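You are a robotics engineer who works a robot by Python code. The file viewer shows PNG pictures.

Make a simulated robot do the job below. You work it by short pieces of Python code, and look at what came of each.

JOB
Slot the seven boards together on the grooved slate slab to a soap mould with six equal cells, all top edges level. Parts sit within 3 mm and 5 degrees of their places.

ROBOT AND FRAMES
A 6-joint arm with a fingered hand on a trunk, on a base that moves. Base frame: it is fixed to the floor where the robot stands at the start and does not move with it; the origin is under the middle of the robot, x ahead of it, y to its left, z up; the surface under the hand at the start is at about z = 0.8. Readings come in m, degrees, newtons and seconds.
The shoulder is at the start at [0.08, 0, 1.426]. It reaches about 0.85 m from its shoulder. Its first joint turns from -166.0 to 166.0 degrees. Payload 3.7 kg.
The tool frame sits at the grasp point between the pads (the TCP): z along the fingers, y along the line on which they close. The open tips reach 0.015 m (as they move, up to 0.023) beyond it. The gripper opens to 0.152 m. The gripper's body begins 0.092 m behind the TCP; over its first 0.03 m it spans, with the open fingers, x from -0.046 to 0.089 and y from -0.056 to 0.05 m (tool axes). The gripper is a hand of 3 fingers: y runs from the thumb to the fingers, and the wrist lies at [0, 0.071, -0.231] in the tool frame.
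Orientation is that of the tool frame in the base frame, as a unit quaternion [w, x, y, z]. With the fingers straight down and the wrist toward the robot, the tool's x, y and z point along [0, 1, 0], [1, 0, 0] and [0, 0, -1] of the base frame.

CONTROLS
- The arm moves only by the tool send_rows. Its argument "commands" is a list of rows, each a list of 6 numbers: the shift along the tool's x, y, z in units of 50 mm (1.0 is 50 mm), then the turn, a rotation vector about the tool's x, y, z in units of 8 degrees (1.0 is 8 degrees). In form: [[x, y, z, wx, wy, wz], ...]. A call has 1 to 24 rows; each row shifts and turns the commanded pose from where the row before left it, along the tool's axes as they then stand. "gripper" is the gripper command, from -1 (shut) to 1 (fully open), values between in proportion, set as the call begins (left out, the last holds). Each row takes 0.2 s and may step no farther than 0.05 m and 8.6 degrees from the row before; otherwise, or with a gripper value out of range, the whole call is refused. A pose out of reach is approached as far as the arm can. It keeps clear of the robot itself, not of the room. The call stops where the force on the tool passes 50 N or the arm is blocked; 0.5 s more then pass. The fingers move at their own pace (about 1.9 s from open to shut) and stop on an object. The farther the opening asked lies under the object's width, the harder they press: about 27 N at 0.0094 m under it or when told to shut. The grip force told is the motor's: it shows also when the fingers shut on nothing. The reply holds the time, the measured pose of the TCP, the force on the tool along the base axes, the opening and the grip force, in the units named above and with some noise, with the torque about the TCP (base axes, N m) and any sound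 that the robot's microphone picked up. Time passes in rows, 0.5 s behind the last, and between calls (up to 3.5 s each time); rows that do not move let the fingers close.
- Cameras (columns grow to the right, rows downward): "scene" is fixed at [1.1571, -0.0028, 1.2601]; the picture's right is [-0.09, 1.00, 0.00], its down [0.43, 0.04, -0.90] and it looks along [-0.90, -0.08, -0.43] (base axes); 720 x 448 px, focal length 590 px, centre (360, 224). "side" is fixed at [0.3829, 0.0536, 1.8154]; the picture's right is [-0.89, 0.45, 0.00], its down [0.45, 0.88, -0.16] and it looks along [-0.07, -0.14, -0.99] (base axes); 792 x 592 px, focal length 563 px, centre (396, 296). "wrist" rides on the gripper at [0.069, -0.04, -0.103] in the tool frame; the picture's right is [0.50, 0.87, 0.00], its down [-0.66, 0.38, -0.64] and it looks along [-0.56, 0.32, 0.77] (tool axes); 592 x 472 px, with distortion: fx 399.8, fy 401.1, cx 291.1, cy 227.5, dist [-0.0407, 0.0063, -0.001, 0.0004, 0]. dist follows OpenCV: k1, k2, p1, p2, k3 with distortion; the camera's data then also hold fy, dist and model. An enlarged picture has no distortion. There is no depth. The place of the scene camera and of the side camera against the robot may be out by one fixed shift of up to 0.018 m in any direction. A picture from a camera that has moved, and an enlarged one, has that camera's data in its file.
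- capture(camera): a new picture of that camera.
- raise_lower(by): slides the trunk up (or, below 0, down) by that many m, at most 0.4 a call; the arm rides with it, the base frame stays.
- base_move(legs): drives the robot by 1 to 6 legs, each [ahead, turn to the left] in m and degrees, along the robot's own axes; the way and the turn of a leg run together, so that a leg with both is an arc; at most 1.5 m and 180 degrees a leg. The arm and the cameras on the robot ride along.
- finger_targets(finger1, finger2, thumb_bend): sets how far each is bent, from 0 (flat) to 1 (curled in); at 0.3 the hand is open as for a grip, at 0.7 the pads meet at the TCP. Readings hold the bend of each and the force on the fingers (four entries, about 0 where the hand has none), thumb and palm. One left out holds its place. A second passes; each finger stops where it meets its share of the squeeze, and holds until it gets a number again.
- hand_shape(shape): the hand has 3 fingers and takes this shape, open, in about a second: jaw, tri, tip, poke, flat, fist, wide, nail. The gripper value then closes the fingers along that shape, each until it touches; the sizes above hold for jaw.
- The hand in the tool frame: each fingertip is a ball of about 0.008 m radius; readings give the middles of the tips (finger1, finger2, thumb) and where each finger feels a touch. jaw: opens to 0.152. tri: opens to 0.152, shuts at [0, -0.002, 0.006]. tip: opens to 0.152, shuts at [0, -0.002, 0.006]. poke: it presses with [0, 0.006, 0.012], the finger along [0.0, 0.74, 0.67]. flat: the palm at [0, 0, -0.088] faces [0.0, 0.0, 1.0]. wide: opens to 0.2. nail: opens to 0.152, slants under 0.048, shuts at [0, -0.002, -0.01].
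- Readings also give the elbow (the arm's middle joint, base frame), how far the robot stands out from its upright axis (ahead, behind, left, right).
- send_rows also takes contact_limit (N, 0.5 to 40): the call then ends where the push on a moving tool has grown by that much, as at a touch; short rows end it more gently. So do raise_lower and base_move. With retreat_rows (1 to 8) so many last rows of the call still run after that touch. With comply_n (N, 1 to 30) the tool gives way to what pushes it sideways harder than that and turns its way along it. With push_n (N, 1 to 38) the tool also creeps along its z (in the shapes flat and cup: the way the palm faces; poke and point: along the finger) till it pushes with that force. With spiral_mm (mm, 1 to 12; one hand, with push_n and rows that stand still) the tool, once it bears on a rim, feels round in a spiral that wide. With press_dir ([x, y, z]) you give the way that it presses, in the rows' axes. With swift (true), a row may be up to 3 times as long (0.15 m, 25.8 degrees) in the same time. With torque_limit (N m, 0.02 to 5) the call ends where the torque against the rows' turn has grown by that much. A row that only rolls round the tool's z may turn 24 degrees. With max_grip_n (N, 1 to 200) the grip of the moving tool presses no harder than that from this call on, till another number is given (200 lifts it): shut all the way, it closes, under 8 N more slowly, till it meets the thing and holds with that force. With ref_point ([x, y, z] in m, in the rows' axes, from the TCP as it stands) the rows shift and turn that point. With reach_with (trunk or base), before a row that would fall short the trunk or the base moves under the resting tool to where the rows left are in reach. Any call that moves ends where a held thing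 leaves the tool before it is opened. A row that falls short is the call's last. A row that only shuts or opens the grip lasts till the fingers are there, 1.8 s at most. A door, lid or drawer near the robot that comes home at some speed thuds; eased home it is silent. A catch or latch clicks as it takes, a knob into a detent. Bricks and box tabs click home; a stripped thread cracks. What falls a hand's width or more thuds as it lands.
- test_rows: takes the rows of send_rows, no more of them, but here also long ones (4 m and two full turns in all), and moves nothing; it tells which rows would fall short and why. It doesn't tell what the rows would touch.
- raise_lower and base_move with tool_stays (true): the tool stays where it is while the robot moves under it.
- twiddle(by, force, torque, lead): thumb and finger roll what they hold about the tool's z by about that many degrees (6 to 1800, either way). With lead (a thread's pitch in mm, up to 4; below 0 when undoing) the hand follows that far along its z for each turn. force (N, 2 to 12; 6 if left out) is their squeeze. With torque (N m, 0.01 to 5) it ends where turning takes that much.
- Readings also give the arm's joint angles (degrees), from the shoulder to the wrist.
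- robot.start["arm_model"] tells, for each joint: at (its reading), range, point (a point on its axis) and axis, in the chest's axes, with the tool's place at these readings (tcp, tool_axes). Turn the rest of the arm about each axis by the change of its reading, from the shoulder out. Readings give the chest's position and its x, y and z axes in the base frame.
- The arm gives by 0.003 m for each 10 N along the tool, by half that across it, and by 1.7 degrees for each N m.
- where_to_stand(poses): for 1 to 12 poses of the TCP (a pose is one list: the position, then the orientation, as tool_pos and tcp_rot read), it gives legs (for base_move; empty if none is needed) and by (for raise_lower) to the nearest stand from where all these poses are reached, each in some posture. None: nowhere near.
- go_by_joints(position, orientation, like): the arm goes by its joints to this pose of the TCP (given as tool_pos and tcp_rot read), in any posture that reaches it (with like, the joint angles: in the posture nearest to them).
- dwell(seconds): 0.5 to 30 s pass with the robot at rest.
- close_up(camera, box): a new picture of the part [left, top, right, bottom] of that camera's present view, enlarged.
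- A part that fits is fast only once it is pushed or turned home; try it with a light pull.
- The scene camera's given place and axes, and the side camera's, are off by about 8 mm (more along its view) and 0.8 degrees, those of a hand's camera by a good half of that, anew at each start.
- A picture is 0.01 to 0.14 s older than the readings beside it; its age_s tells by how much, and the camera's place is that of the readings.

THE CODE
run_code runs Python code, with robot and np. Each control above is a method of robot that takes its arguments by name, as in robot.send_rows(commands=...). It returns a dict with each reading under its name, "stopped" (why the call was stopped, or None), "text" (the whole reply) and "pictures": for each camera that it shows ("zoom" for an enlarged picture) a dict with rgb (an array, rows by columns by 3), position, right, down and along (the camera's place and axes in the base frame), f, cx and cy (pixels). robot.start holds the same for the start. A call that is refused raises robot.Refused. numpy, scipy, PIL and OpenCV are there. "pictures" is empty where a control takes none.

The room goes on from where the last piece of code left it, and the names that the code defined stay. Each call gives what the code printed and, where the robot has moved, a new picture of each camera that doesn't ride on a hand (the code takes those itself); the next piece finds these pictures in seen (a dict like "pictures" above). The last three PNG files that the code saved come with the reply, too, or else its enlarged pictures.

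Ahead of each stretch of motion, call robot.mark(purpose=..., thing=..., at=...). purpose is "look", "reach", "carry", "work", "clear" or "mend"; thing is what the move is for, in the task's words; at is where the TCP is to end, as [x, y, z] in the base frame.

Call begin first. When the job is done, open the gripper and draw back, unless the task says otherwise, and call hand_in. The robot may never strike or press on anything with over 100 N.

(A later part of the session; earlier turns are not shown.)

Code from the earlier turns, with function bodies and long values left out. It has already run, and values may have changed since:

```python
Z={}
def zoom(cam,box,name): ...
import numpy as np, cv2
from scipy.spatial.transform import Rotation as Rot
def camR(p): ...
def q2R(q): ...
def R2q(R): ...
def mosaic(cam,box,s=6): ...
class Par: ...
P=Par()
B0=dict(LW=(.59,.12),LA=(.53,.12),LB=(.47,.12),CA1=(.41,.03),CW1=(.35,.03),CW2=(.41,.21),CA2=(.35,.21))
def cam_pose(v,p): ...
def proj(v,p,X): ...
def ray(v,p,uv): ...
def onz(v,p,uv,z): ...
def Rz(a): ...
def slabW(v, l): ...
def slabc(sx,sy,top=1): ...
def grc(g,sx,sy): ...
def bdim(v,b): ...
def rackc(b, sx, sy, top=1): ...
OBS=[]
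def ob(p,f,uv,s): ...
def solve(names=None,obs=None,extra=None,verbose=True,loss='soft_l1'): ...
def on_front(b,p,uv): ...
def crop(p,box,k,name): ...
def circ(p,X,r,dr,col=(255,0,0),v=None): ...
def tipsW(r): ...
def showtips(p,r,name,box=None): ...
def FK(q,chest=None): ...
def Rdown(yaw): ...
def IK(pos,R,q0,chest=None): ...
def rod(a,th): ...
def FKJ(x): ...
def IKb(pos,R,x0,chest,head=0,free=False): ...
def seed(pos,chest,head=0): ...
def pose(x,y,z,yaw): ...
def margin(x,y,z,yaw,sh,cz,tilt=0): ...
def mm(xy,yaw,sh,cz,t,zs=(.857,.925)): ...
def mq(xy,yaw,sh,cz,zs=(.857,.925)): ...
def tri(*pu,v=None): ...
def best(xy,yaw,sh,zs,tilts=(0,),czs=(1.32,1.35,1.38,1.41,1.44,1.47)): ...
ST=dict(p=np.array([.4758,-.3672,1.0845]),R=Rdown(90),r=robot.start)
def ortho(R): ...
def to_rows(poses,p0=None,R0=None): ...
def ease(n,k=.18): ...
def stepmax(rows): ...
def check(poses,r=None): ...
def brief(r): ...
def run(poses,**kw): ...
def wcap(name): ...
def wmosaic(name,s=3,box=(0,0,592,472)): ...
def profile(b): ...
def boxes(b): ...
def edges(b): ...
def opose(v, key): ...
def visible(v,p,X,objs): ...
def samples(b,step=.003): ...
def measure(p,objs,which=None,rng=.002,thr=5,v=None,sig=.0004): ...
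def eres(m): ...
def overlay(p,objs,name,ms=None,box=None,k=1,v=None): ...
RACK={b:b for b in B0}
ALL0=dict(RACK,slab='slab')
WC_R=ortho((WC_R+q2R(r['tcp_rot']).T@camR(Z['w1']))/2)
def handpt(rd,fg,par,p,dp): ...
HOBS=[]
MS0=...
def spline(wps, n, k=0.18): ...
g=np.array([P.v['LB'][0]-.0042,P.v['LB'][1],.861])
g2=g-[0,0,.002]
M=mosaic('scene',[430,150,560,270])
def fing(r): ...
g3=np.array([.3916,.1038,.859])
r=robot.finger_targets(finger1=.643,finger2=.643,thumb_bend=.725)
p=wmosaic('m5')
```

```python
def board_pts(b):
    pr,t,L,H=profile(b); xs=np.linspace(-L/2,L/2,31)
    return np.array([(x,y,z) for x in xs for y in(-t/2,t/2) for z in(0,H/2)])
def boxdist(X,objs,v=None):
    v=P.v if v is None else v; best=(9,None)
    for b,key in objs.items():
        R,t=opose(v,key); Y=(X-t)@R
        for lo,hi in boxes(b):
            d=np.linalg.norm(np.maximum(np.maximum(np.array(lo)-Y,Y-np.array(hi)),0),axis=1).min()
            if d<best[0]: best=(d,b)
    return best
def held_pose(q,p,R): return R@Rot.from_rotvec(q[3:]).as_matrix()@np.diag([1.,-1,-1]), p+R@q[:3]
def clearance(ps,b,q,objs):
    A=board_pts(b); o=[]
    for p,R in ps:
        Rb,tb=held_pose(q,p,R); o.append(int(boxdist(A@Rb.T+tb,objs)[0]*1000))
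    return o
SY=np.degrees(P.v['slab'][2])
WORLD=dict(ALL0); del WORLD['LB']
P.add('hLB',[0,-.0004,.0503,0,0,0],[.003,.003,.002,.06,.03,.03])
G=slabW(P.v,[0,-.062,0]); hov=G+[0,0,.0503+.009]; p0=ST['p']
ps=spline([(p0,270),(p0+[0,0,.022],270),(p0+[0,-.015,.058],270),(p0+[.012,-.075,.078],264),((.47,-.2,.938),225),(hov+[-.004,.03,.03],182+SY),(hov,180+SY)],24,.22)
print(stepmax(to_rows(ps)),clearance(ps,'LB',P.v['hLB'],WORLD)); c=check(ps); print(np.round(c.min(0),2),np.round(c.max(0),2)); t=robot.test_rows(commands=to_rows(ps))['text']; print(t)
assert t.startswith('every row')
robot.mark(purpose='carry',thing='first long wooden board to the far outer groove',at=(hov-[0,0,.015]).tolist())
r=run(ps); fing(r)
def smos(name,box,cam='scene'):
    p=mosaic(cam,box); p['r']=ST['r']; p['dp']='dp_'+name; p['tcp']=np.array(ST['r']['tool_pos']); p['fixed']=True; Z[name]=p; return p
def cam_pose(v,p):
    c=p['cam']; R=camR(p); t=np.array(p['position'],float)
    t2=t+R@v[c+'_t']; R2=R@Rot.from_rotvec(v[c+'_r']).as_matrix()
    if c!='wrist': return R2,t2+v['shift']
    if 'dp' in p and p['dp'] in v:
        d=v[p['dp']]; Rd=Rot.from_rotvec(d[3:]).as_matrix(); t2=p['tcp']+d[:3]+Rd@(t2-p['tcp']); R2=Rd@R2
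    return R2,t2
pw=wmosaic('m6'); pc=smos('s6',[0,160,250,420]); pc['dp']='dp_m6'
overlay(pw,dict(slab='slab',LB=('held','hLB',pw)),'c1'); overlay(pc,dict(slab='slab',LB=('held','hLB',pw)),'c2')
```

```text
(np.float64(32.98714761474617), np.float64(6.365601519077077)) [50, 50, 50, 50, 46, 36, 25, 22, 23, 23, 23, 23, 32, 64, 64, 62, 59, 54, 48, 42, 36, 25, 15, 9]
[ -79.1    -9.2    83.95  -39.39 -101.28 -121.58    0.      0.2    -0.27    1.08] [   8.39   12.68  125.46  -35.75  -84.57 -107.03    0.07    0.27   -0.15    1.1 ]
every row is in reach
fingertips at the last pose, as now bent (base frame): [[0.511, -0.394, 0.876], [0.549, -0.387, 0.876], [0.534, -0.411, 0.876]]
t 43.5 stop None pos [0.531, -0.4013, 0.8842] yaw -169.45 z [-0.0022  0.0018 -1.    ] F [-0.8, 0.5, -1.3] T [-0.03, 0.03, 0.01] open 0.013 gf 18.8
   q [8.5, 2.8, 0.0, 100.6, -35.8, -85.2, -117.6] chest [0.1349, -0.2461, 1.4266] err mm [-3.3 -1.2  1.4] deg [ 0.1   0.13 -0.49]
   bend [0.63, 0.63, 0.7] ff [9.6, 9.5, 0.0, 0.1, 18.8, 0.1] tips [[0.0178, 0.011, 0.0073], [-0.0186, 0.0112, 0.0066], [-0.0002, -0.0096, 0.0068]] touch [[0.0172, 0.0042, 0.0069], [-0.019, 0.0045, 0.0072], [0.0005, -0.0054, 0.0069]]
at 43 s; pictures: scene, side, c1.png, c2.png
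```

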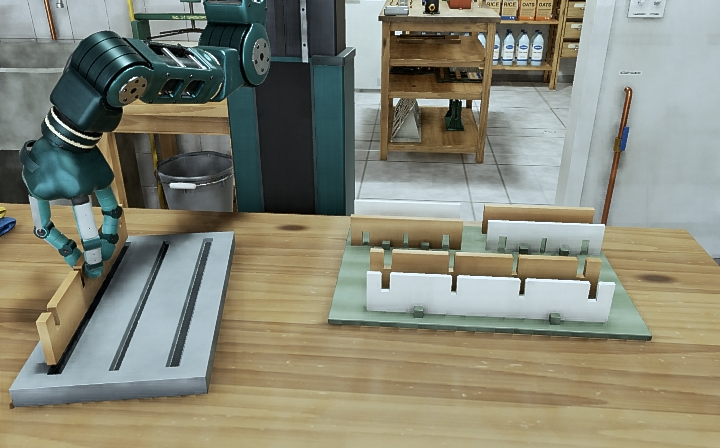

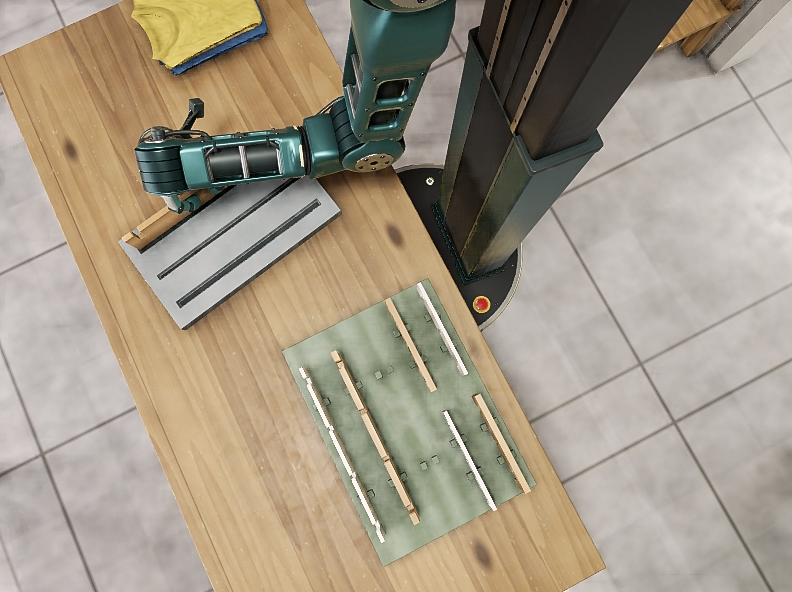

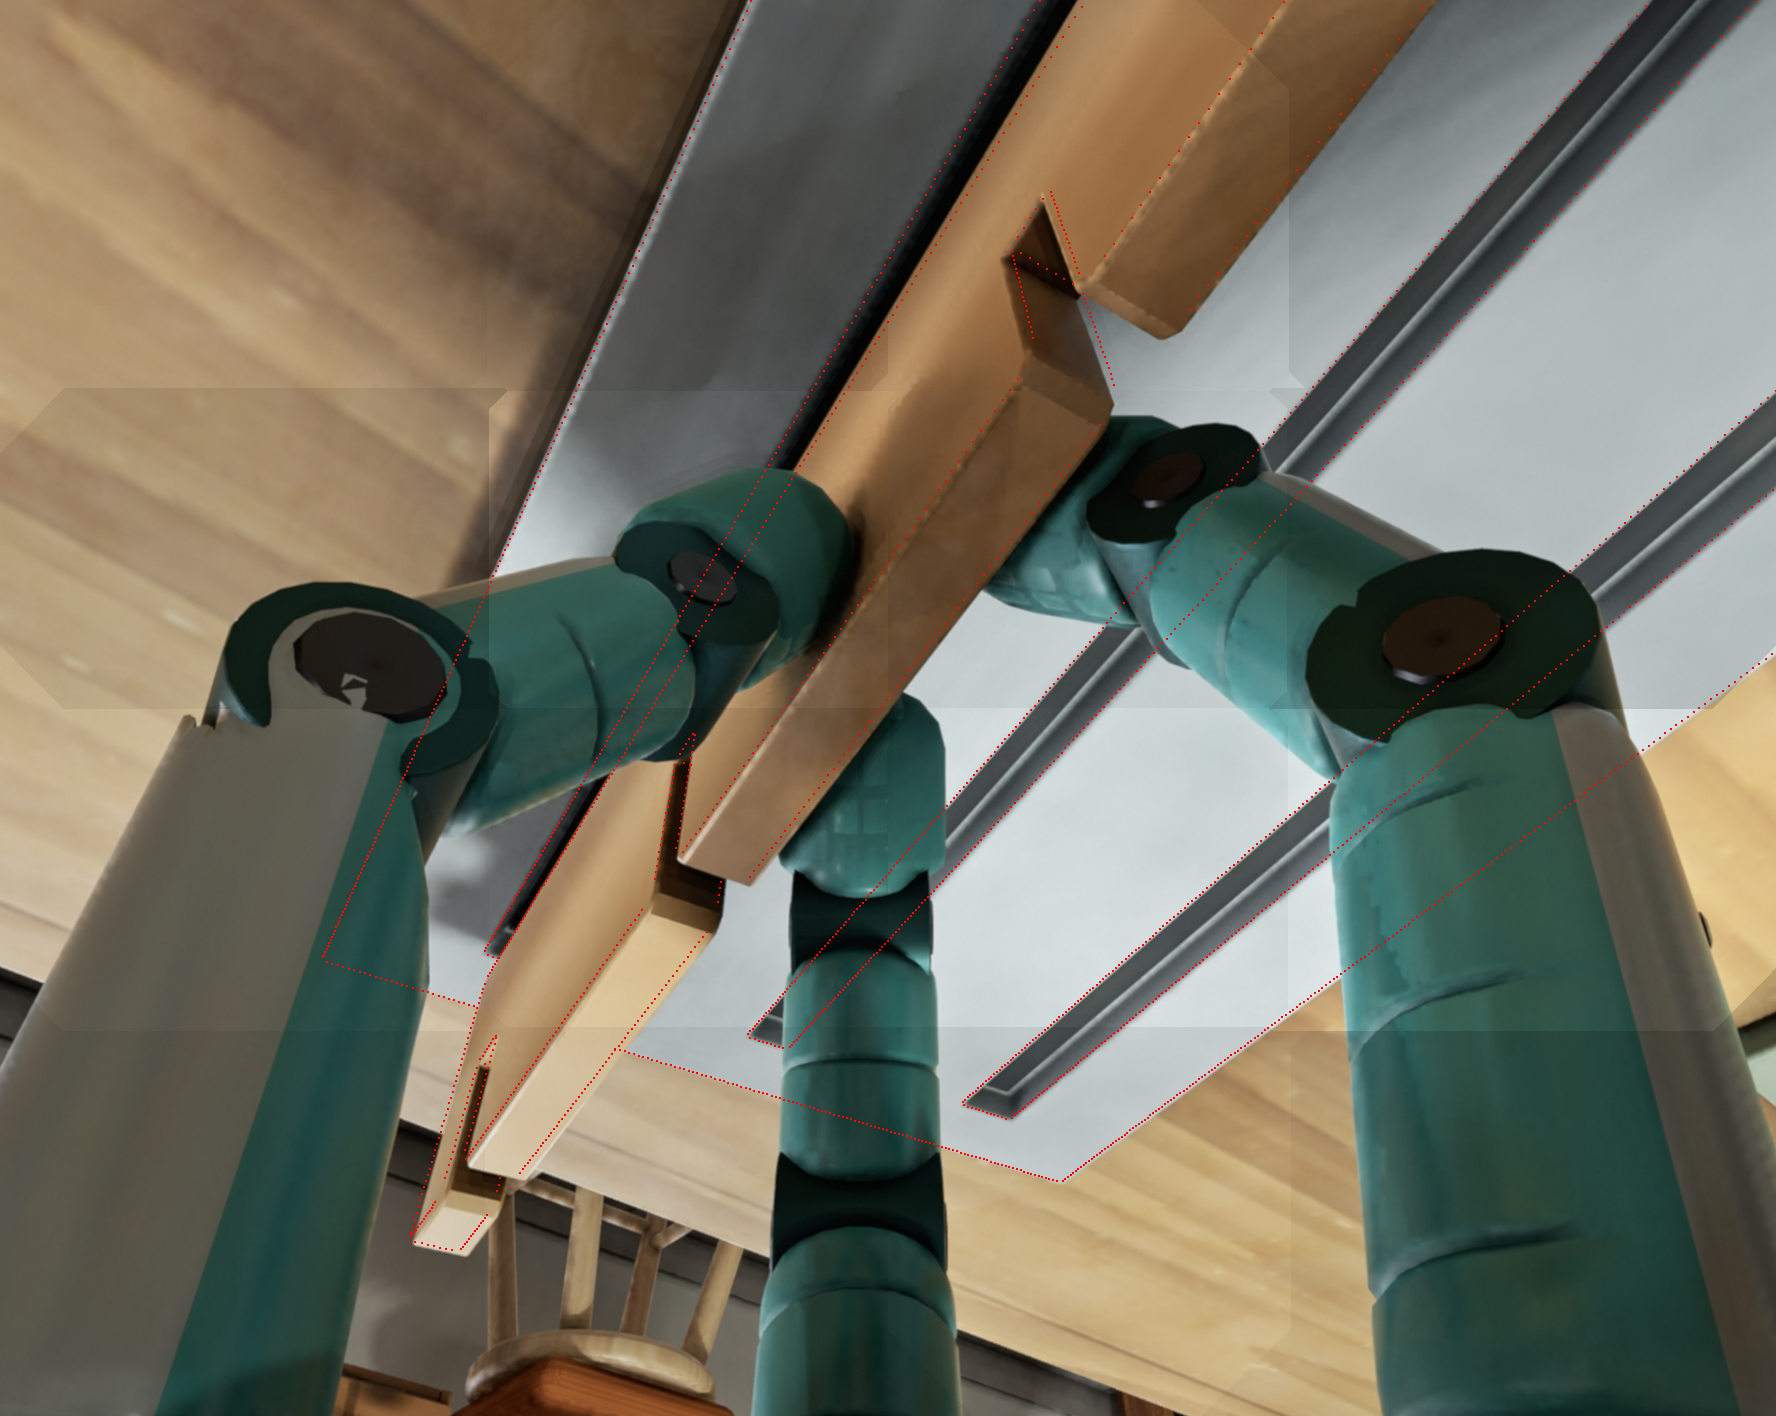

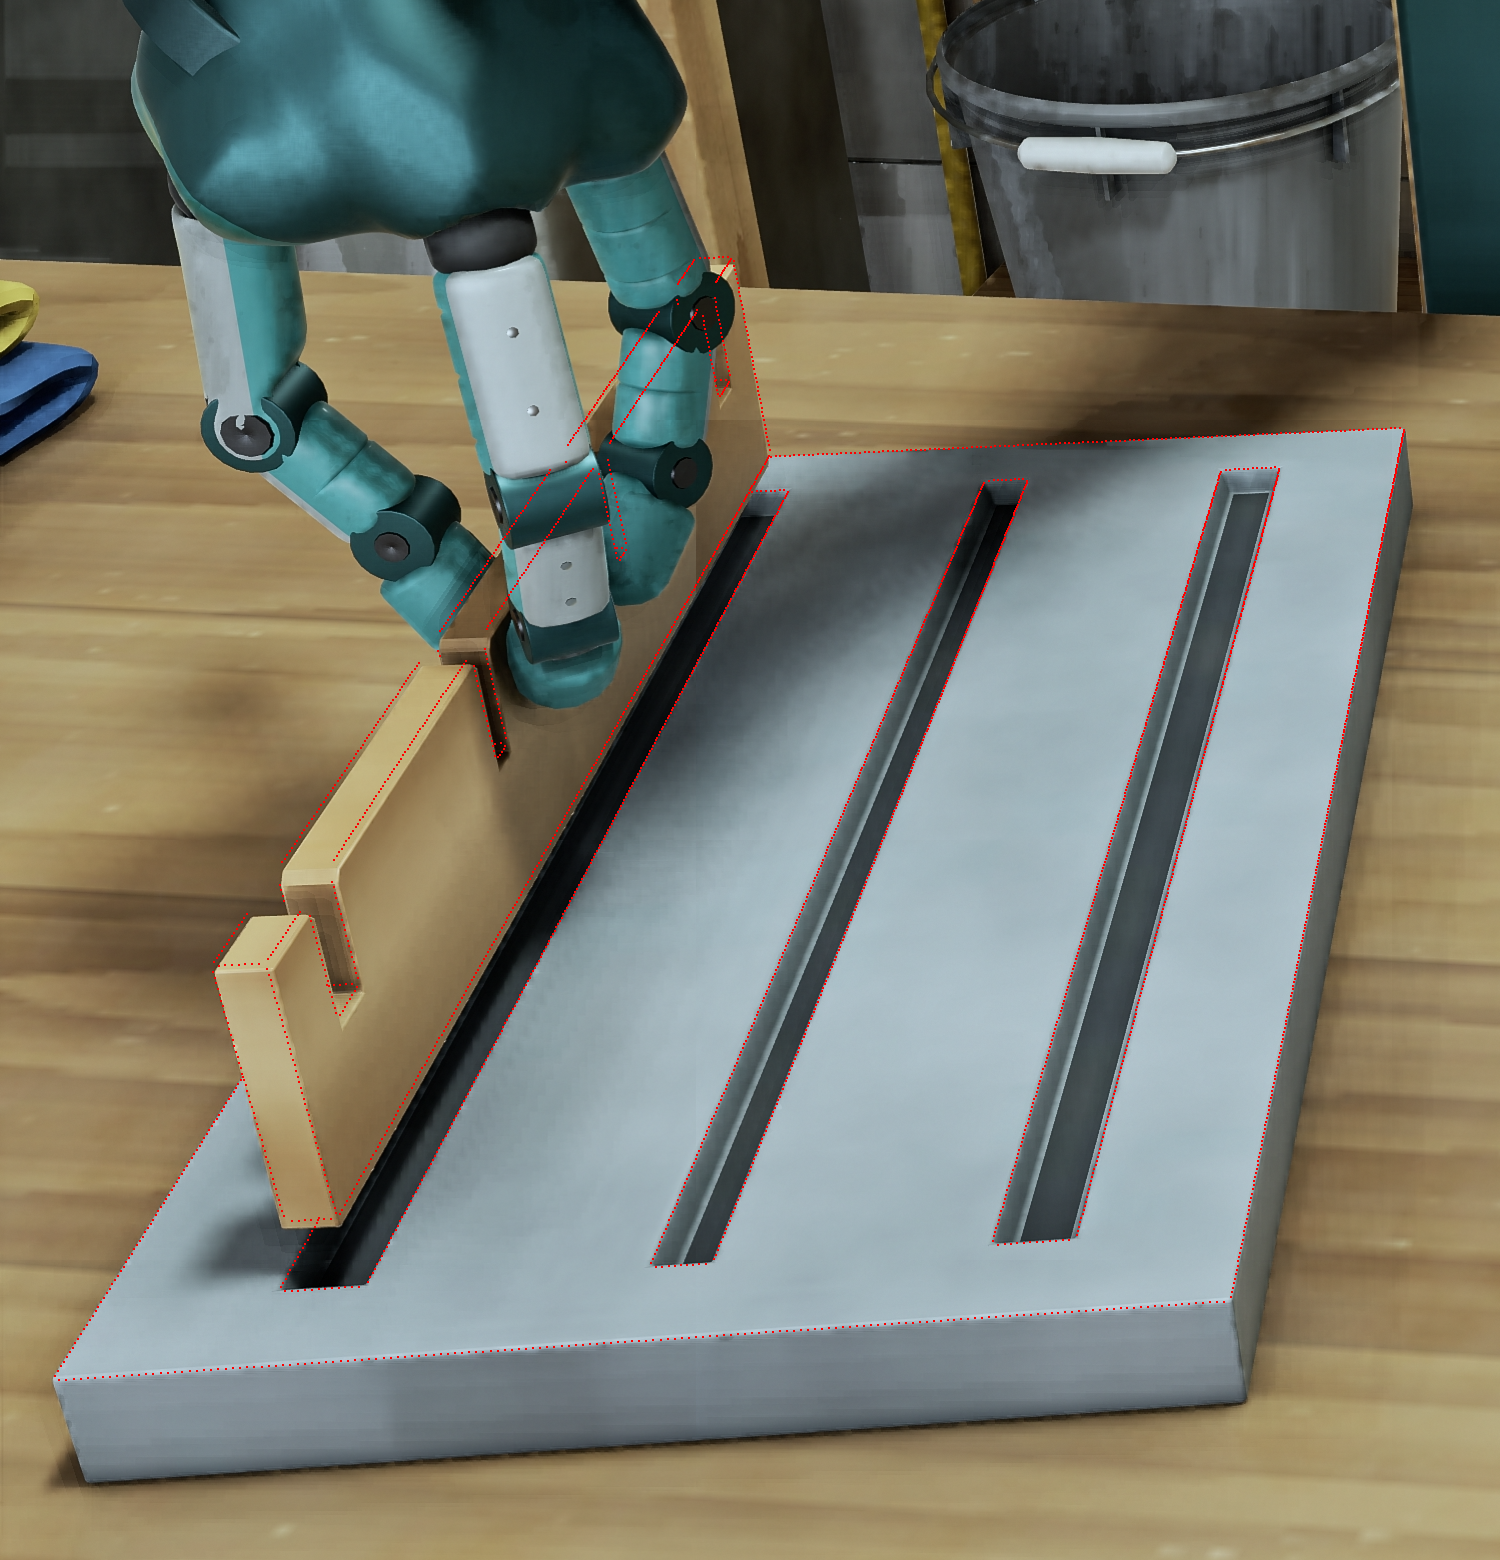

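```python
def prep(p):
    p['sm']=cv2.GaussianBlur(p['rgb'].astype(np.float32),(0,0),1.0); f=p['sm']
    if p['cam']=='scene': teal=(f[...,1]>1.35*f[...,0]+4)&(f[...,2]>1.25*f[...,0]+4)
    else: teal=(f[...,1]>1.3*f[...,0]+4)&(f[...,2]>1.2*f[...,0]+4)
    teal|=(p['rgb'].sum(2)==0)&(p['cam']=='wrist')
    p['mask']=cv2.dilate(cv2.morphologyEx(teal.astype(np.uint8),cv2.MORPH_OPEN,np.ones((5,5))),np.ones((17,17)))>0
    if p['cam']=='wrist':
        m=np.zeros(p['mask'].shape,np.uint8)
        if p['r']['opening']<.07:
            cv2.fillPoly(m,[np.array([(0,700),(200,540),(620,500),(760,560),(700,790),(450,860),(450,1416),(0,1416)]),np.array([(1080,400),(1300,380),(1750,520),(1776,1416),(1300,1416),(1300,800),(1050,640)])],1)
        p['mask']|=m>0
for n in('m2','m4','m6','s6'): prep(Z[n])
P.prior['dp_m2']=(np.zeros(6),np.array([.0004]*3+[.0015]*3))
for b in B0: P.prior.pop(b,None)
P.add('LB2',P.v['LB'],[.001,.002,.005])
CAL=['scene_t','scene_r','side_t','side_r','shift','wrist_t','wrist_r','zt','zr','slab','slabd','gr','hd','hp','sc1','sc2','dp_h0','dp_m1','dp_m2','dp_m4','dp_m6','hLB','LB2']+list(B0)
for rng in (.0025,.0012):
    O6=dict(slab='slab',LB=('held','hLB',pw))
    MS1=measure(Z['m2'],RACK,rng=rng,sig=.001,thr=3)+measure(Z['m4'],dict(RACK,LB='LB2'),rng=rng,sig=.001,thr=2.5)
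    MS6=measure(pw,O6,rng=rng,sig=.0007,thr=2.5)+measure(pc,O6,which=['LB'],rng=rng,sig=.0007,thr=3)
    s=solve(CAL,obs=OBS+HOBS,extra=[eres(m) for m in MS0+MS1+MS6],verbose=rng<.002)
def rel(key):
    R,t=opose(P.v,key); Rs,ts=opose(P.v,'slab'); Rr=Rs.T@R; a=np.arctan2(Rr[1,0],Rr[0,0]); k=np.round(a/(np.pi/2)); 
    return np.round(Rs.T@(t-ts)*1000,2),np.round(np.degrees(Rot.from_matrix(Rr@Rz(-k*np.pi/2)).as_rotvec()),2)
print(rel(O6['LB']))
overlay(pw,O6,'c1',MS6,box=(300,0,1776,1300)); overlay(pc,O6,'c2',MS6,box=(0,200,900,1400))
```

```text
rms 0.3618640211446782 max 2.157689975530872
scene_t [0.0003 0.0025 0.0022] [0.0033 0.004  0.0041]
scene_r [0.0005 0.0007 0.0007] [0.0003 0.0012 0.0006]
side_t [0.0014 0.0003 0.0035] [0.0036 0.0034 0.0044]
side_r [ 0.0009 -0.0078  0.0026] [0.0008 0.0007 0.0013]
shift [-0.0023  0.0026 -0.0131] [0.0038 0.0033 0.0046]
wrist_t [ 0.0015  0.     -0.0035] [0.0004 0.0011 0.0013]
wrist_r [ 0.0008  0.0006 -0.0015] [0.001  0.0013 0.0012]
zt [0.8007] [0.0018]
zr [0.0091] [0.0004]
slab [ 0.522  -0.3392  0.1912] [0.0004 0.0003 0.0013]
slabd [0.3496 0.1993 0.0234] [0.0003 0.0003 0.0004]
gr [0.3095 0.0621 0.0155 0.0112] [0.0003 0.0001 0.0002 0.0003]
hd [ 0.0812  0.0084 -0.0167] [0.0002 0.0003 0.0017]
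hp [ 0.0698  0.0092 -0.0503] [0.0002 0.0003 0.0017]
sc1 [ 0.0825  0.     -0.0416] [0.0005 0.0001 0.0018]
sc2 [ 0.0858  0.     -0.0316] [0.0005 0.0001 0.0018]
dp_h0 [-0.0005  0.0006  0.0004 -0.001  -0.0006 -0.0003] [0.0004 0.0003 0.0003 0.0011 0.0012 0.0011]
dp_m1 [ 0.0009 -0.0002  0.0001 -0.0008 -0.0007  0.0002] [0.0003 0.0002 0.0003 0.001  0.001  0.0008]
dp_m2 [-0.     -0.0001 -0.0008 -0.0005 -0.0003  0.0012] [0.0003 0.0003 0.0003 0.0011 0.001  0.0009]
dp_m4 [-0.0004 -0.0004  0.0008 -0.0012  0.001   0.0011] [0.0003 0.0003 0.0003 0.0012 0.0012 0.001 ]
dp_m6 [ 0.0002  0.0003 -0.0005  0.0001 -0.0012 -0.0016] [0.0004 0.0003 0.0003 0.0011 0.0011 0.001 ]
hLB [-0.0013 -0.0002  0.0504  0.0135 -0.0031 -0.0025] [0.0003 0.0004 0.0017 0.0019 0.0015 0.0016]
LB2 [0.3914 0.1026 1.568 ] [0.0005 0.0004 0.0018]
LW [0.5115 0.1039 1.5703] [0.0005 0.0003 0.0014]
LA [0.4514 0.1039 1.5697] [0.0005 0.0003 0.0014]
LB [0.3914 0.1039 1.5688] [0.0005 0.0003 0.0014]
CA1 [ 0.3314 -0.001   1.5704] [0.0004 0.0003 0.0017]
CW1 [ 0.2713 -0.0009  1.5711] [0.0004 0.0003 0.0018]
CW2 [0.3317 0.2089 1.569 ] [0.0006 0.0003 0.0015]
CA2 [0.2717 0.209  1.5697] [0.0006 0.0003 0.0015]
(array([ -1.28, -62.63,   9.21]), array([-0.74, -0.26, -0.19]))
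at 43 s; pictures: c1.png, c2.png
```

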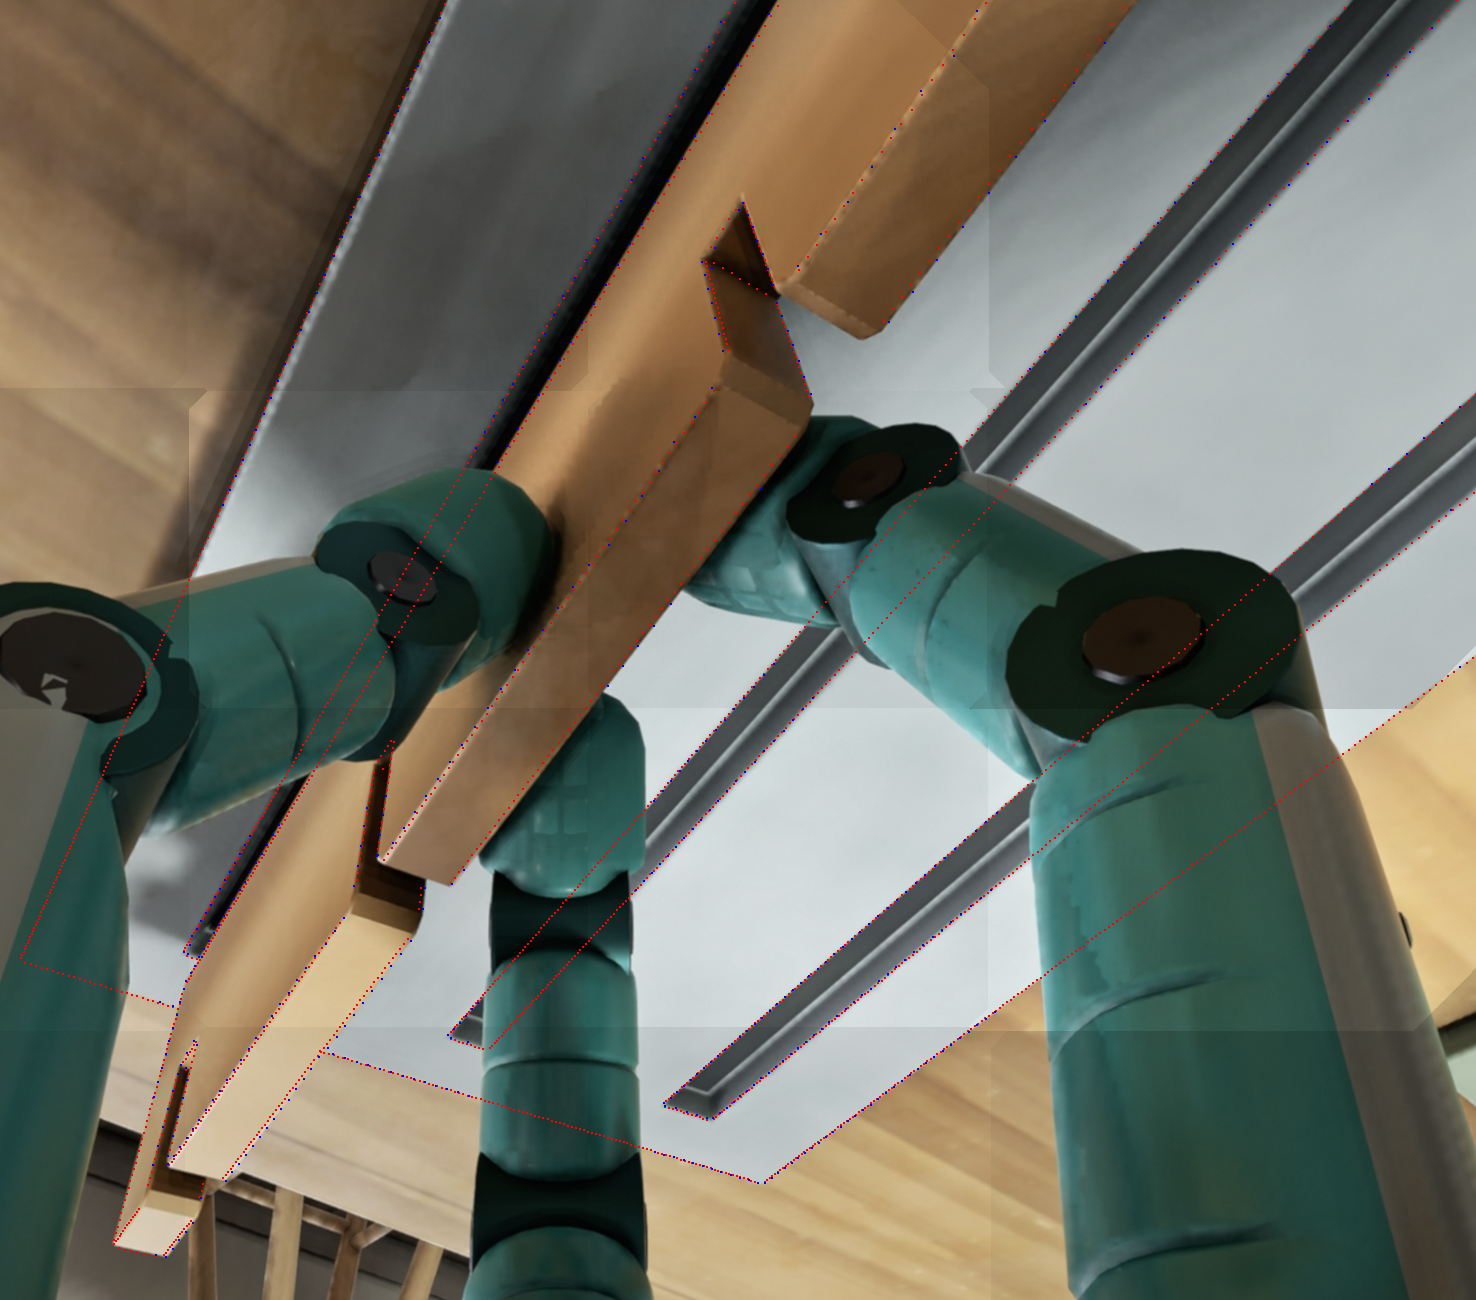

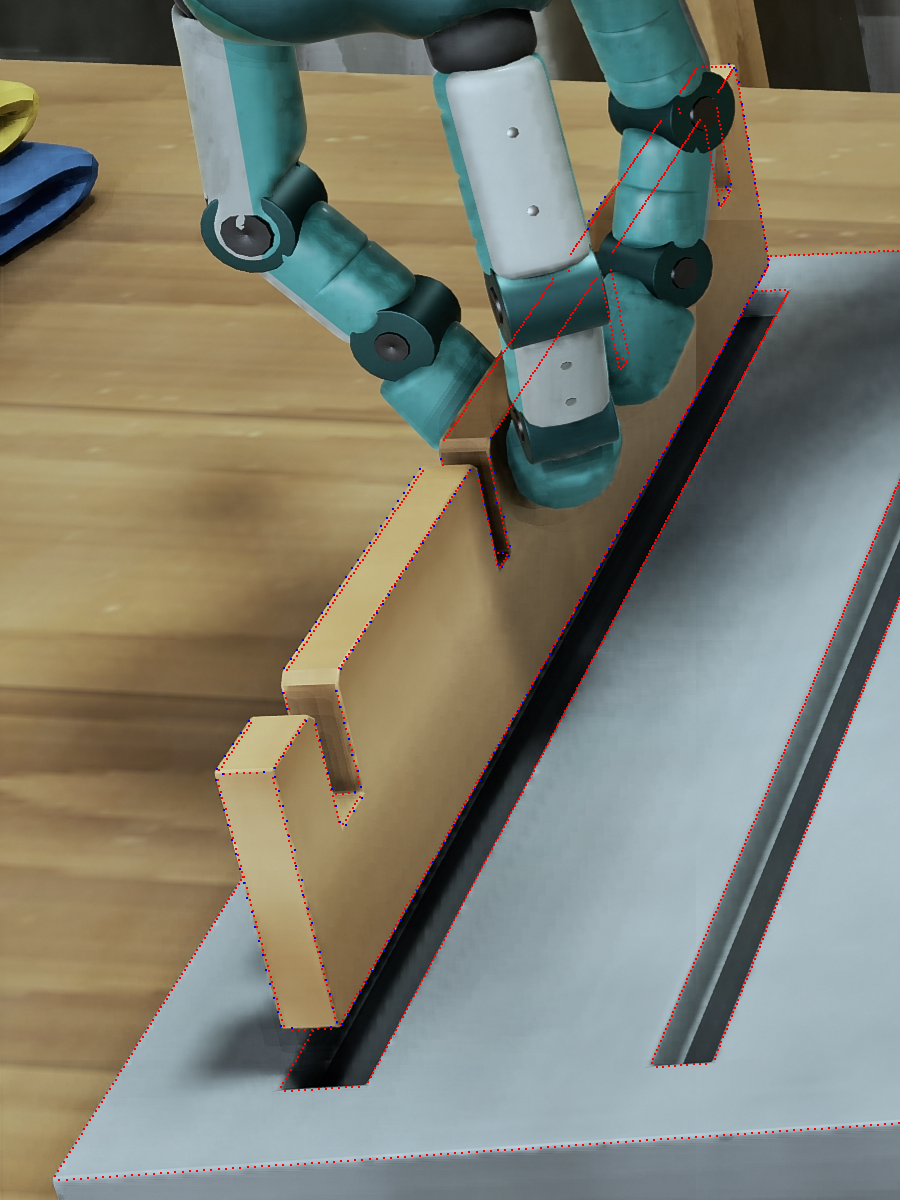

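```python
def tool_est(p):
    d=P.v[p['dp']]; return np.array(p['r']['tool_pos'])+d[:3], Rot.from_rotvec(d[3:]).as_matrix()@camR(p)@WC_R.T
def tool_for(q,l,yawrel,lean=(0,0)):
    Rs,ts=opose(P.v,'slab'); Rb=Rs@Rot.from_rotvec(np.radians([lean[0],lean[1],0])).as_matrix()@Rz(np.radians(yawrel)); tb=ts+Rs@np.array(l,float)
    R=Rb@(Rot.from_rotvec(q[3:]).as_matrix()@np.diag([1.,-1,-1])).T
    return tb-R@q[:3],R
def sync():
    r=robot.capture(camera='wrist'); p=r['pictures']['wrist']; ST['p']=np.array(ST['r']['tool_pos']); ST['R']=ortho(camR(p)@WC_R.T)
def blend(a,b,u): return (a[0]+(b[0]-a[0])*u, a[1]@Rot.from_rotvec(Rot.from_matrix(a[1].T@b[1]).as_rotvec()*u).as_matrix())
ST['p'],ST['R']=tool_est(pw); cur=(ST['p'],ST['R']); q=P.v['hLB']
a=tool_for(q,[0,-.062,.004],180)
ps=[blend(cur,a,.5),a]+[tool_for(q,[0,-.062,z],180) for z in(.001,-.002,-.004,-.0055,-.007,-.008)]
print(np.round(to_rows(ps),3))
r=run(ps,contact_limit=4); print(r['text'])
pw=wmosaic('m7'); pc=smos('s7',[0,160,250,420]); pc['dp']='dp_m7'; prep(pw); prep(pc)
def fit_held(b,pw,pcs,world,rngs=(.0025,.0012),show=True,box=(0,200,1500,1400)):
    O=dict(world); O[b]=('held','h'+b,pw)
    for rng in rngs:
        ms=measure(pw,O,which=[k for k in O if k in('slab',b) or k in PLACED],rng=rng,sig=.0007,thr=2.5)
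        for pc in pcs: ms+=measure(pc,O,which=[b]+[k for k in PLACED if k!=b],rng=rng,sig=.0007,thr=3)
        solve(['h'+b,pw['dp']]+[PLACED[k] for k in PLACED if k!=b],obs=[],extra=[eres(m) for m in ms],verbose=False)
    print(b,'rel slab',*rel(O[b]),'held',np.round(P.v['h'+b][:3]*1000,1),np.round(np.degrees(P.v['h'+b][3:]),2),'dp',np.round(P.v[pw['dp']]*1000,1))
    for k in PLACED: print('  ',k,*rel(PLACED[k]))
    print('  ',[(m['p']['cam'][:2],m['b'],len(m['A']),round(float(np.median(np.abs(eres(m)(P.v)))),2)) for m in ms])
    if show: overlay(pw,O,'c1',None,box=(200,0,1776,1300),k=.75); overlay(pcs[0],O,'c2',None,box=box)
    return ms
PLACED={}
ms=fit_held('LB',pw,[pc],{'slab':'slab'},box=(0,200,900,1400))
```

```text
[[-0.015 -0.     0.052 -0.046  0.016 -0.012]
 [-0.015 -0.001  0.052 -0.046  0.016 -0.012]
 [-0.    -0.001  0.06   0.     0.     0.   ]
 [-0.    -0.001  0.06   0.     0.     0.   ]
 [-0.    -0.001  0.04   0.     0.     0.   ]
 [-0.    -0.     0.03   0.     0.     0.   ]
 [-0.    -0.     0.03   0.     0.     0.   ]
 [-0.    -0.     0.02   0.     0.     0.   ]]
t 45.8 stop stopped in row 8: the force on the tool changed by as much as was asked; the commanded pose now lies on the row's line, as far along as the tool got pos [0.5334, -0.3991, 0.8678] yaw -168.98 z [-0.0089  0.0092 -0.9999] F [0.9, -0.6, 0.4] T [-0.02, 0.0, -0.06] open 0.0129 gf 19.8
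   q [8.7, 3.2, 0.0, 97.1, -35.5, -82.8, -116.6] chest [0.1347, -0.2459, 1.4265] err mm [0. 0. 0.] deg [0. 0. 0.]
time: 45.8
tool_pos: [0.5334, -0.3991, 0.8678]
tcp_rot: [-0.004, -0.096, 0.995, 0.005]
wrist_force: [0.9, -0.6, 0.4]
ft_torque: [-0.02, 0.0, -0.06]
opening: 0.0129
gripper_force: 19.8
shape: fingers
bend: [0.63, 0.63, 0.7]
finger forces: [10.4, 9.2, 0.0, 0.1, 19.4, 0.0]
fingertips: [[0.0178, 0.011, 0.0073], [-0.0183, 0.0113, 0.0079], [-0.0002, -0.0096, 0.0068]]
touch: [[0.0174, 0.005, 0.0073], [-0.018, 0.0051, 0.0063], [-0.0002, -0.005, 0.0068]]
joint angles: [8.7, 3.2, 0.0, 97.1, -35.5, -82.8, -116.6]
elbow: [0.2657, -0.2697, 1.0879]
joints allow a turn about the tool's z of: [50.0, -40.0]
trunk travel left (down, up): [-0.787, 0.053]
robot x, y, heading: [0.1341, -0.2458, -5.8]
stands out: [0.467, 0.268, 0.304, 0.304]
chest position: [0.1347, -0.2459, 1.4265]
chest axes: [[0.995, -0.0997, 0.0], [0.0997, 0.995, 0.0], [0.0, 0.0, 1.0]]
stopped in row 8: the force on the tool changed by as much as was asked; the commanded pose now lies on the row's line, as far along as the tool got
LB rel slab [  1.46 -61.15  -6.54] [0.11 0.45 0.18] held [-0.9 -1.6 49.2] [ 0.44 -0.01  0.01] dp [ 0.9  1.2 -1.   0.4  1.6 -0.9]
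   [('wr', 'slab', 290, 0.17), ('wr', 'LB', 143, 0.63), ('sc', 'LB', 83, 0.23)]
at 46 s; pictures: scene, side, c1.png, c2.png
```

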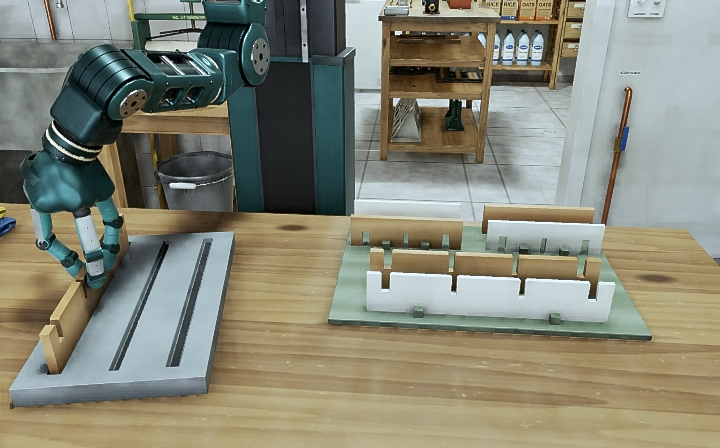

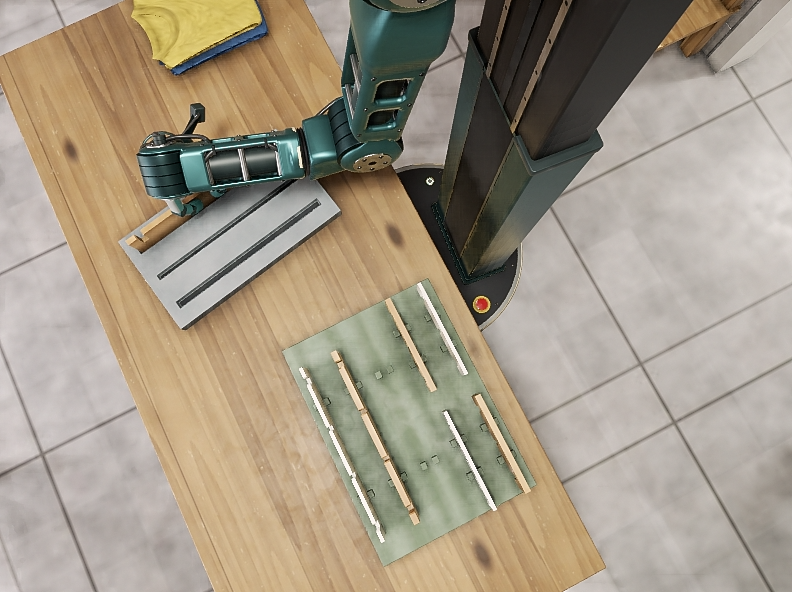

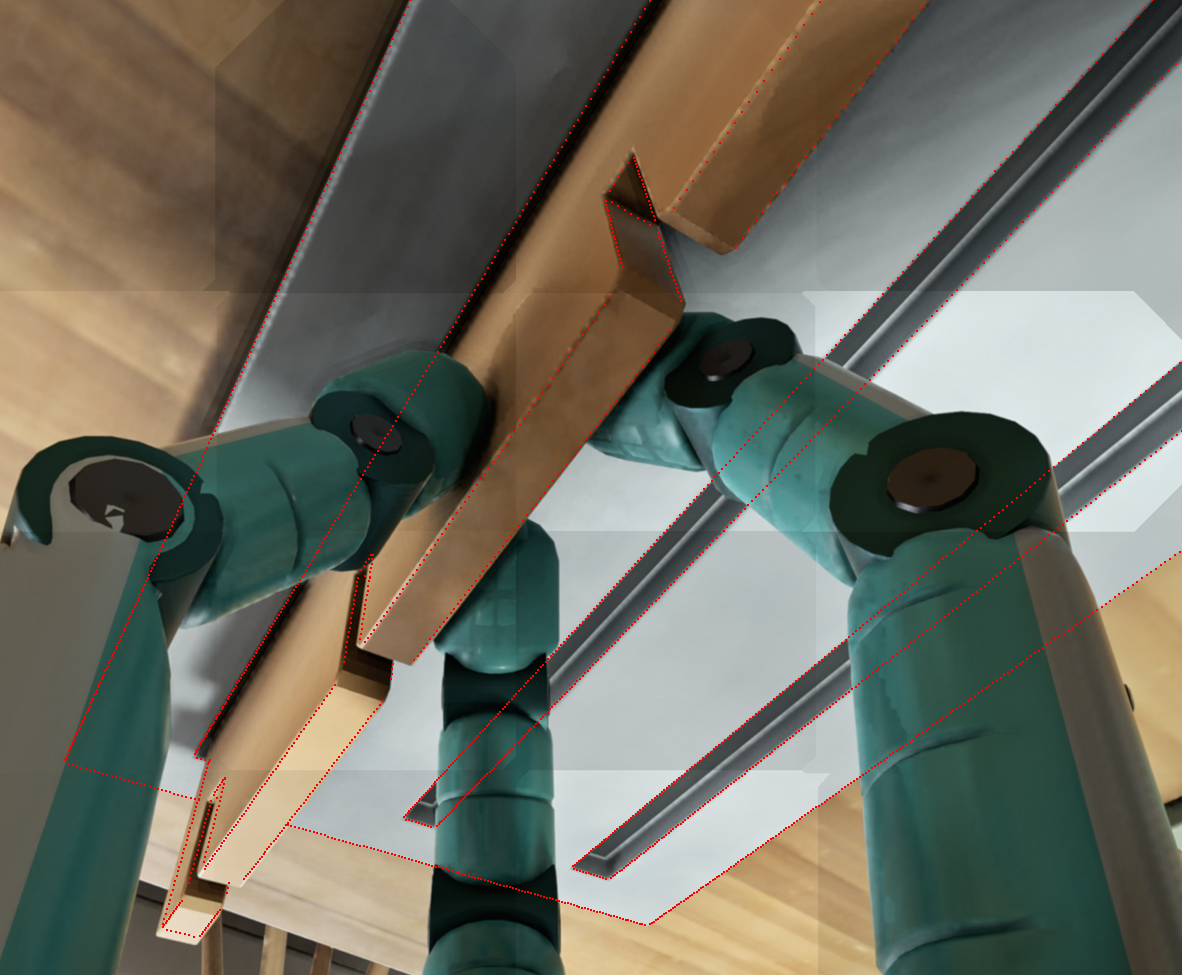

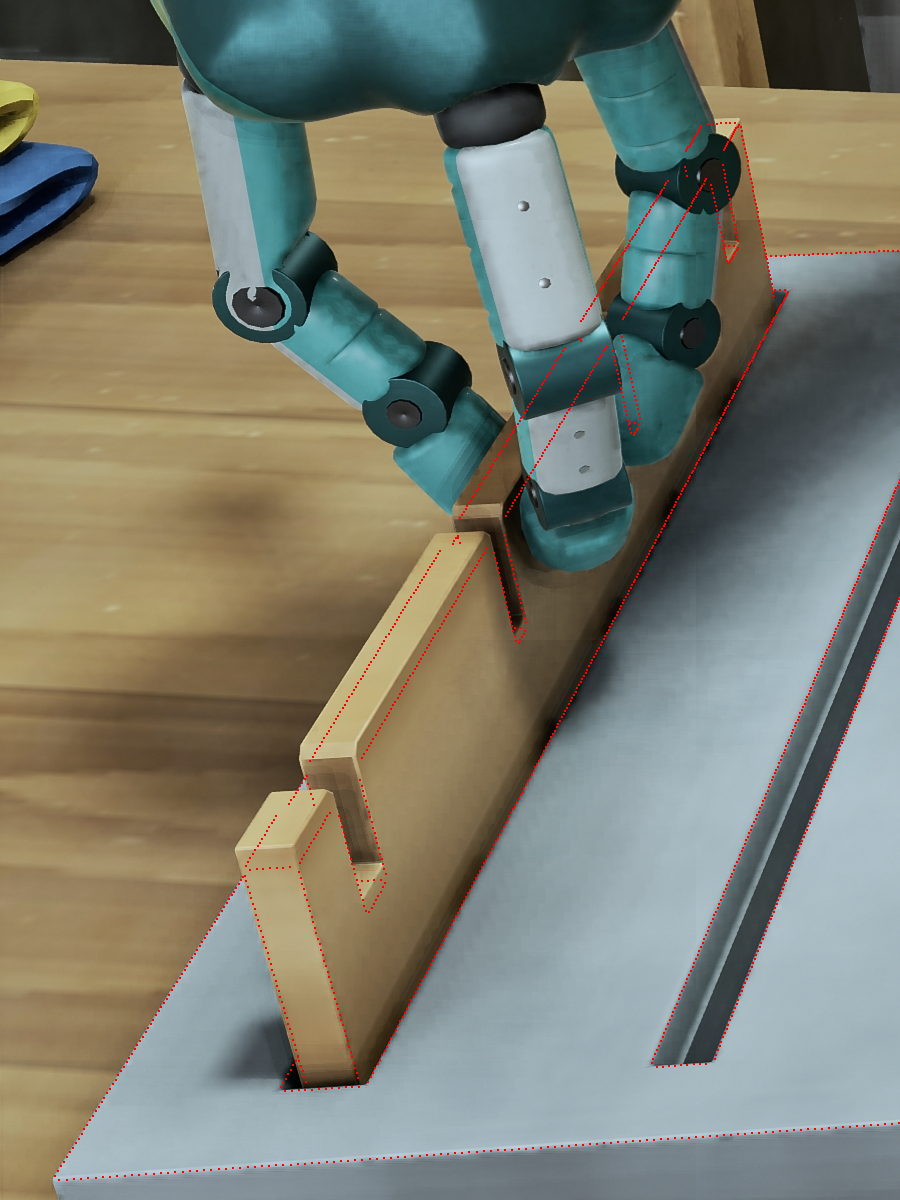

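```python
def bpt(key,l): 
    def f(v): R,t=opose(v,key); return t+R@np.array(l)
    return f
key=('held','hLB',pw); P.v['dp_m7']=np.zeros(6)
o=[(pc,bpt(key,(-.152,.0045,.055)),np.array([236.,1052]),2),(pc,bpt(key,(-.152,-.0045,.055)),np.array([294.,1048]),2),(pc,bpt(key,(.152,-.0045,.055)),np.array([738.,321]),2),
   (pw,bpt(key,(-.152,.0045,.055)),np.array([157/.75+200,935/.75]),3),(pw,bpt(key,(-.152,-.0045,.055)),np.array([197/.75+200,945/.75]),3),(pw,bpt(key,(-.0369,-.0045,.055)),np.array([411/.75+200,665/.75]),3)]
ms=measure(pw,dict(slab='slab',LB=key),which=['slab'],rng=.0025,thr=2.5,sig=.0007)
solve(['hLB','dp_m7'],obs=o,extra=[eres(m) for m in ms]); print(rel(key))
ms=fit_held('LB',pw,[pc],{'slab':'slab'},rngs=(.0012,.001),box=(0,200,900,1400))
```

```text
rms 0.9239571855237944 max 3.4408151170743904
hLB [-0.0004 -0.0012  0.0486 -0.0067 -0.0103  0.0015] [0.0004 0.0017 0.0003 0.0315 0.0022 0.0019]
dp_m7 [ 0.0003  0.0006 -0.0006 -0.0003  0.0015  0.001 ] [0.0003 0.0001 0.0002 0.001  0.001  0.0008]
(array([  0.22, -61.28,  -5.42]), array([ 0.89, -0.12,  0.2 ]))
LB rel slab [  0.33 -61.87  -4.76] [ 0.08 -0.06  0.07] held [-0.4 -2.3 47.5] [ 0.4  -0.43  0.09] dp [ 0.2  1.1 -1.  -0.5 -0.3 -1.2]
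   [('wr', 'slab', 290, 0.17), ('wr', 'LB', 159, 0.48), ('sc', 'LB', 165, 0.5)]
at 46 s; pictures: c1.png, c2.png
```

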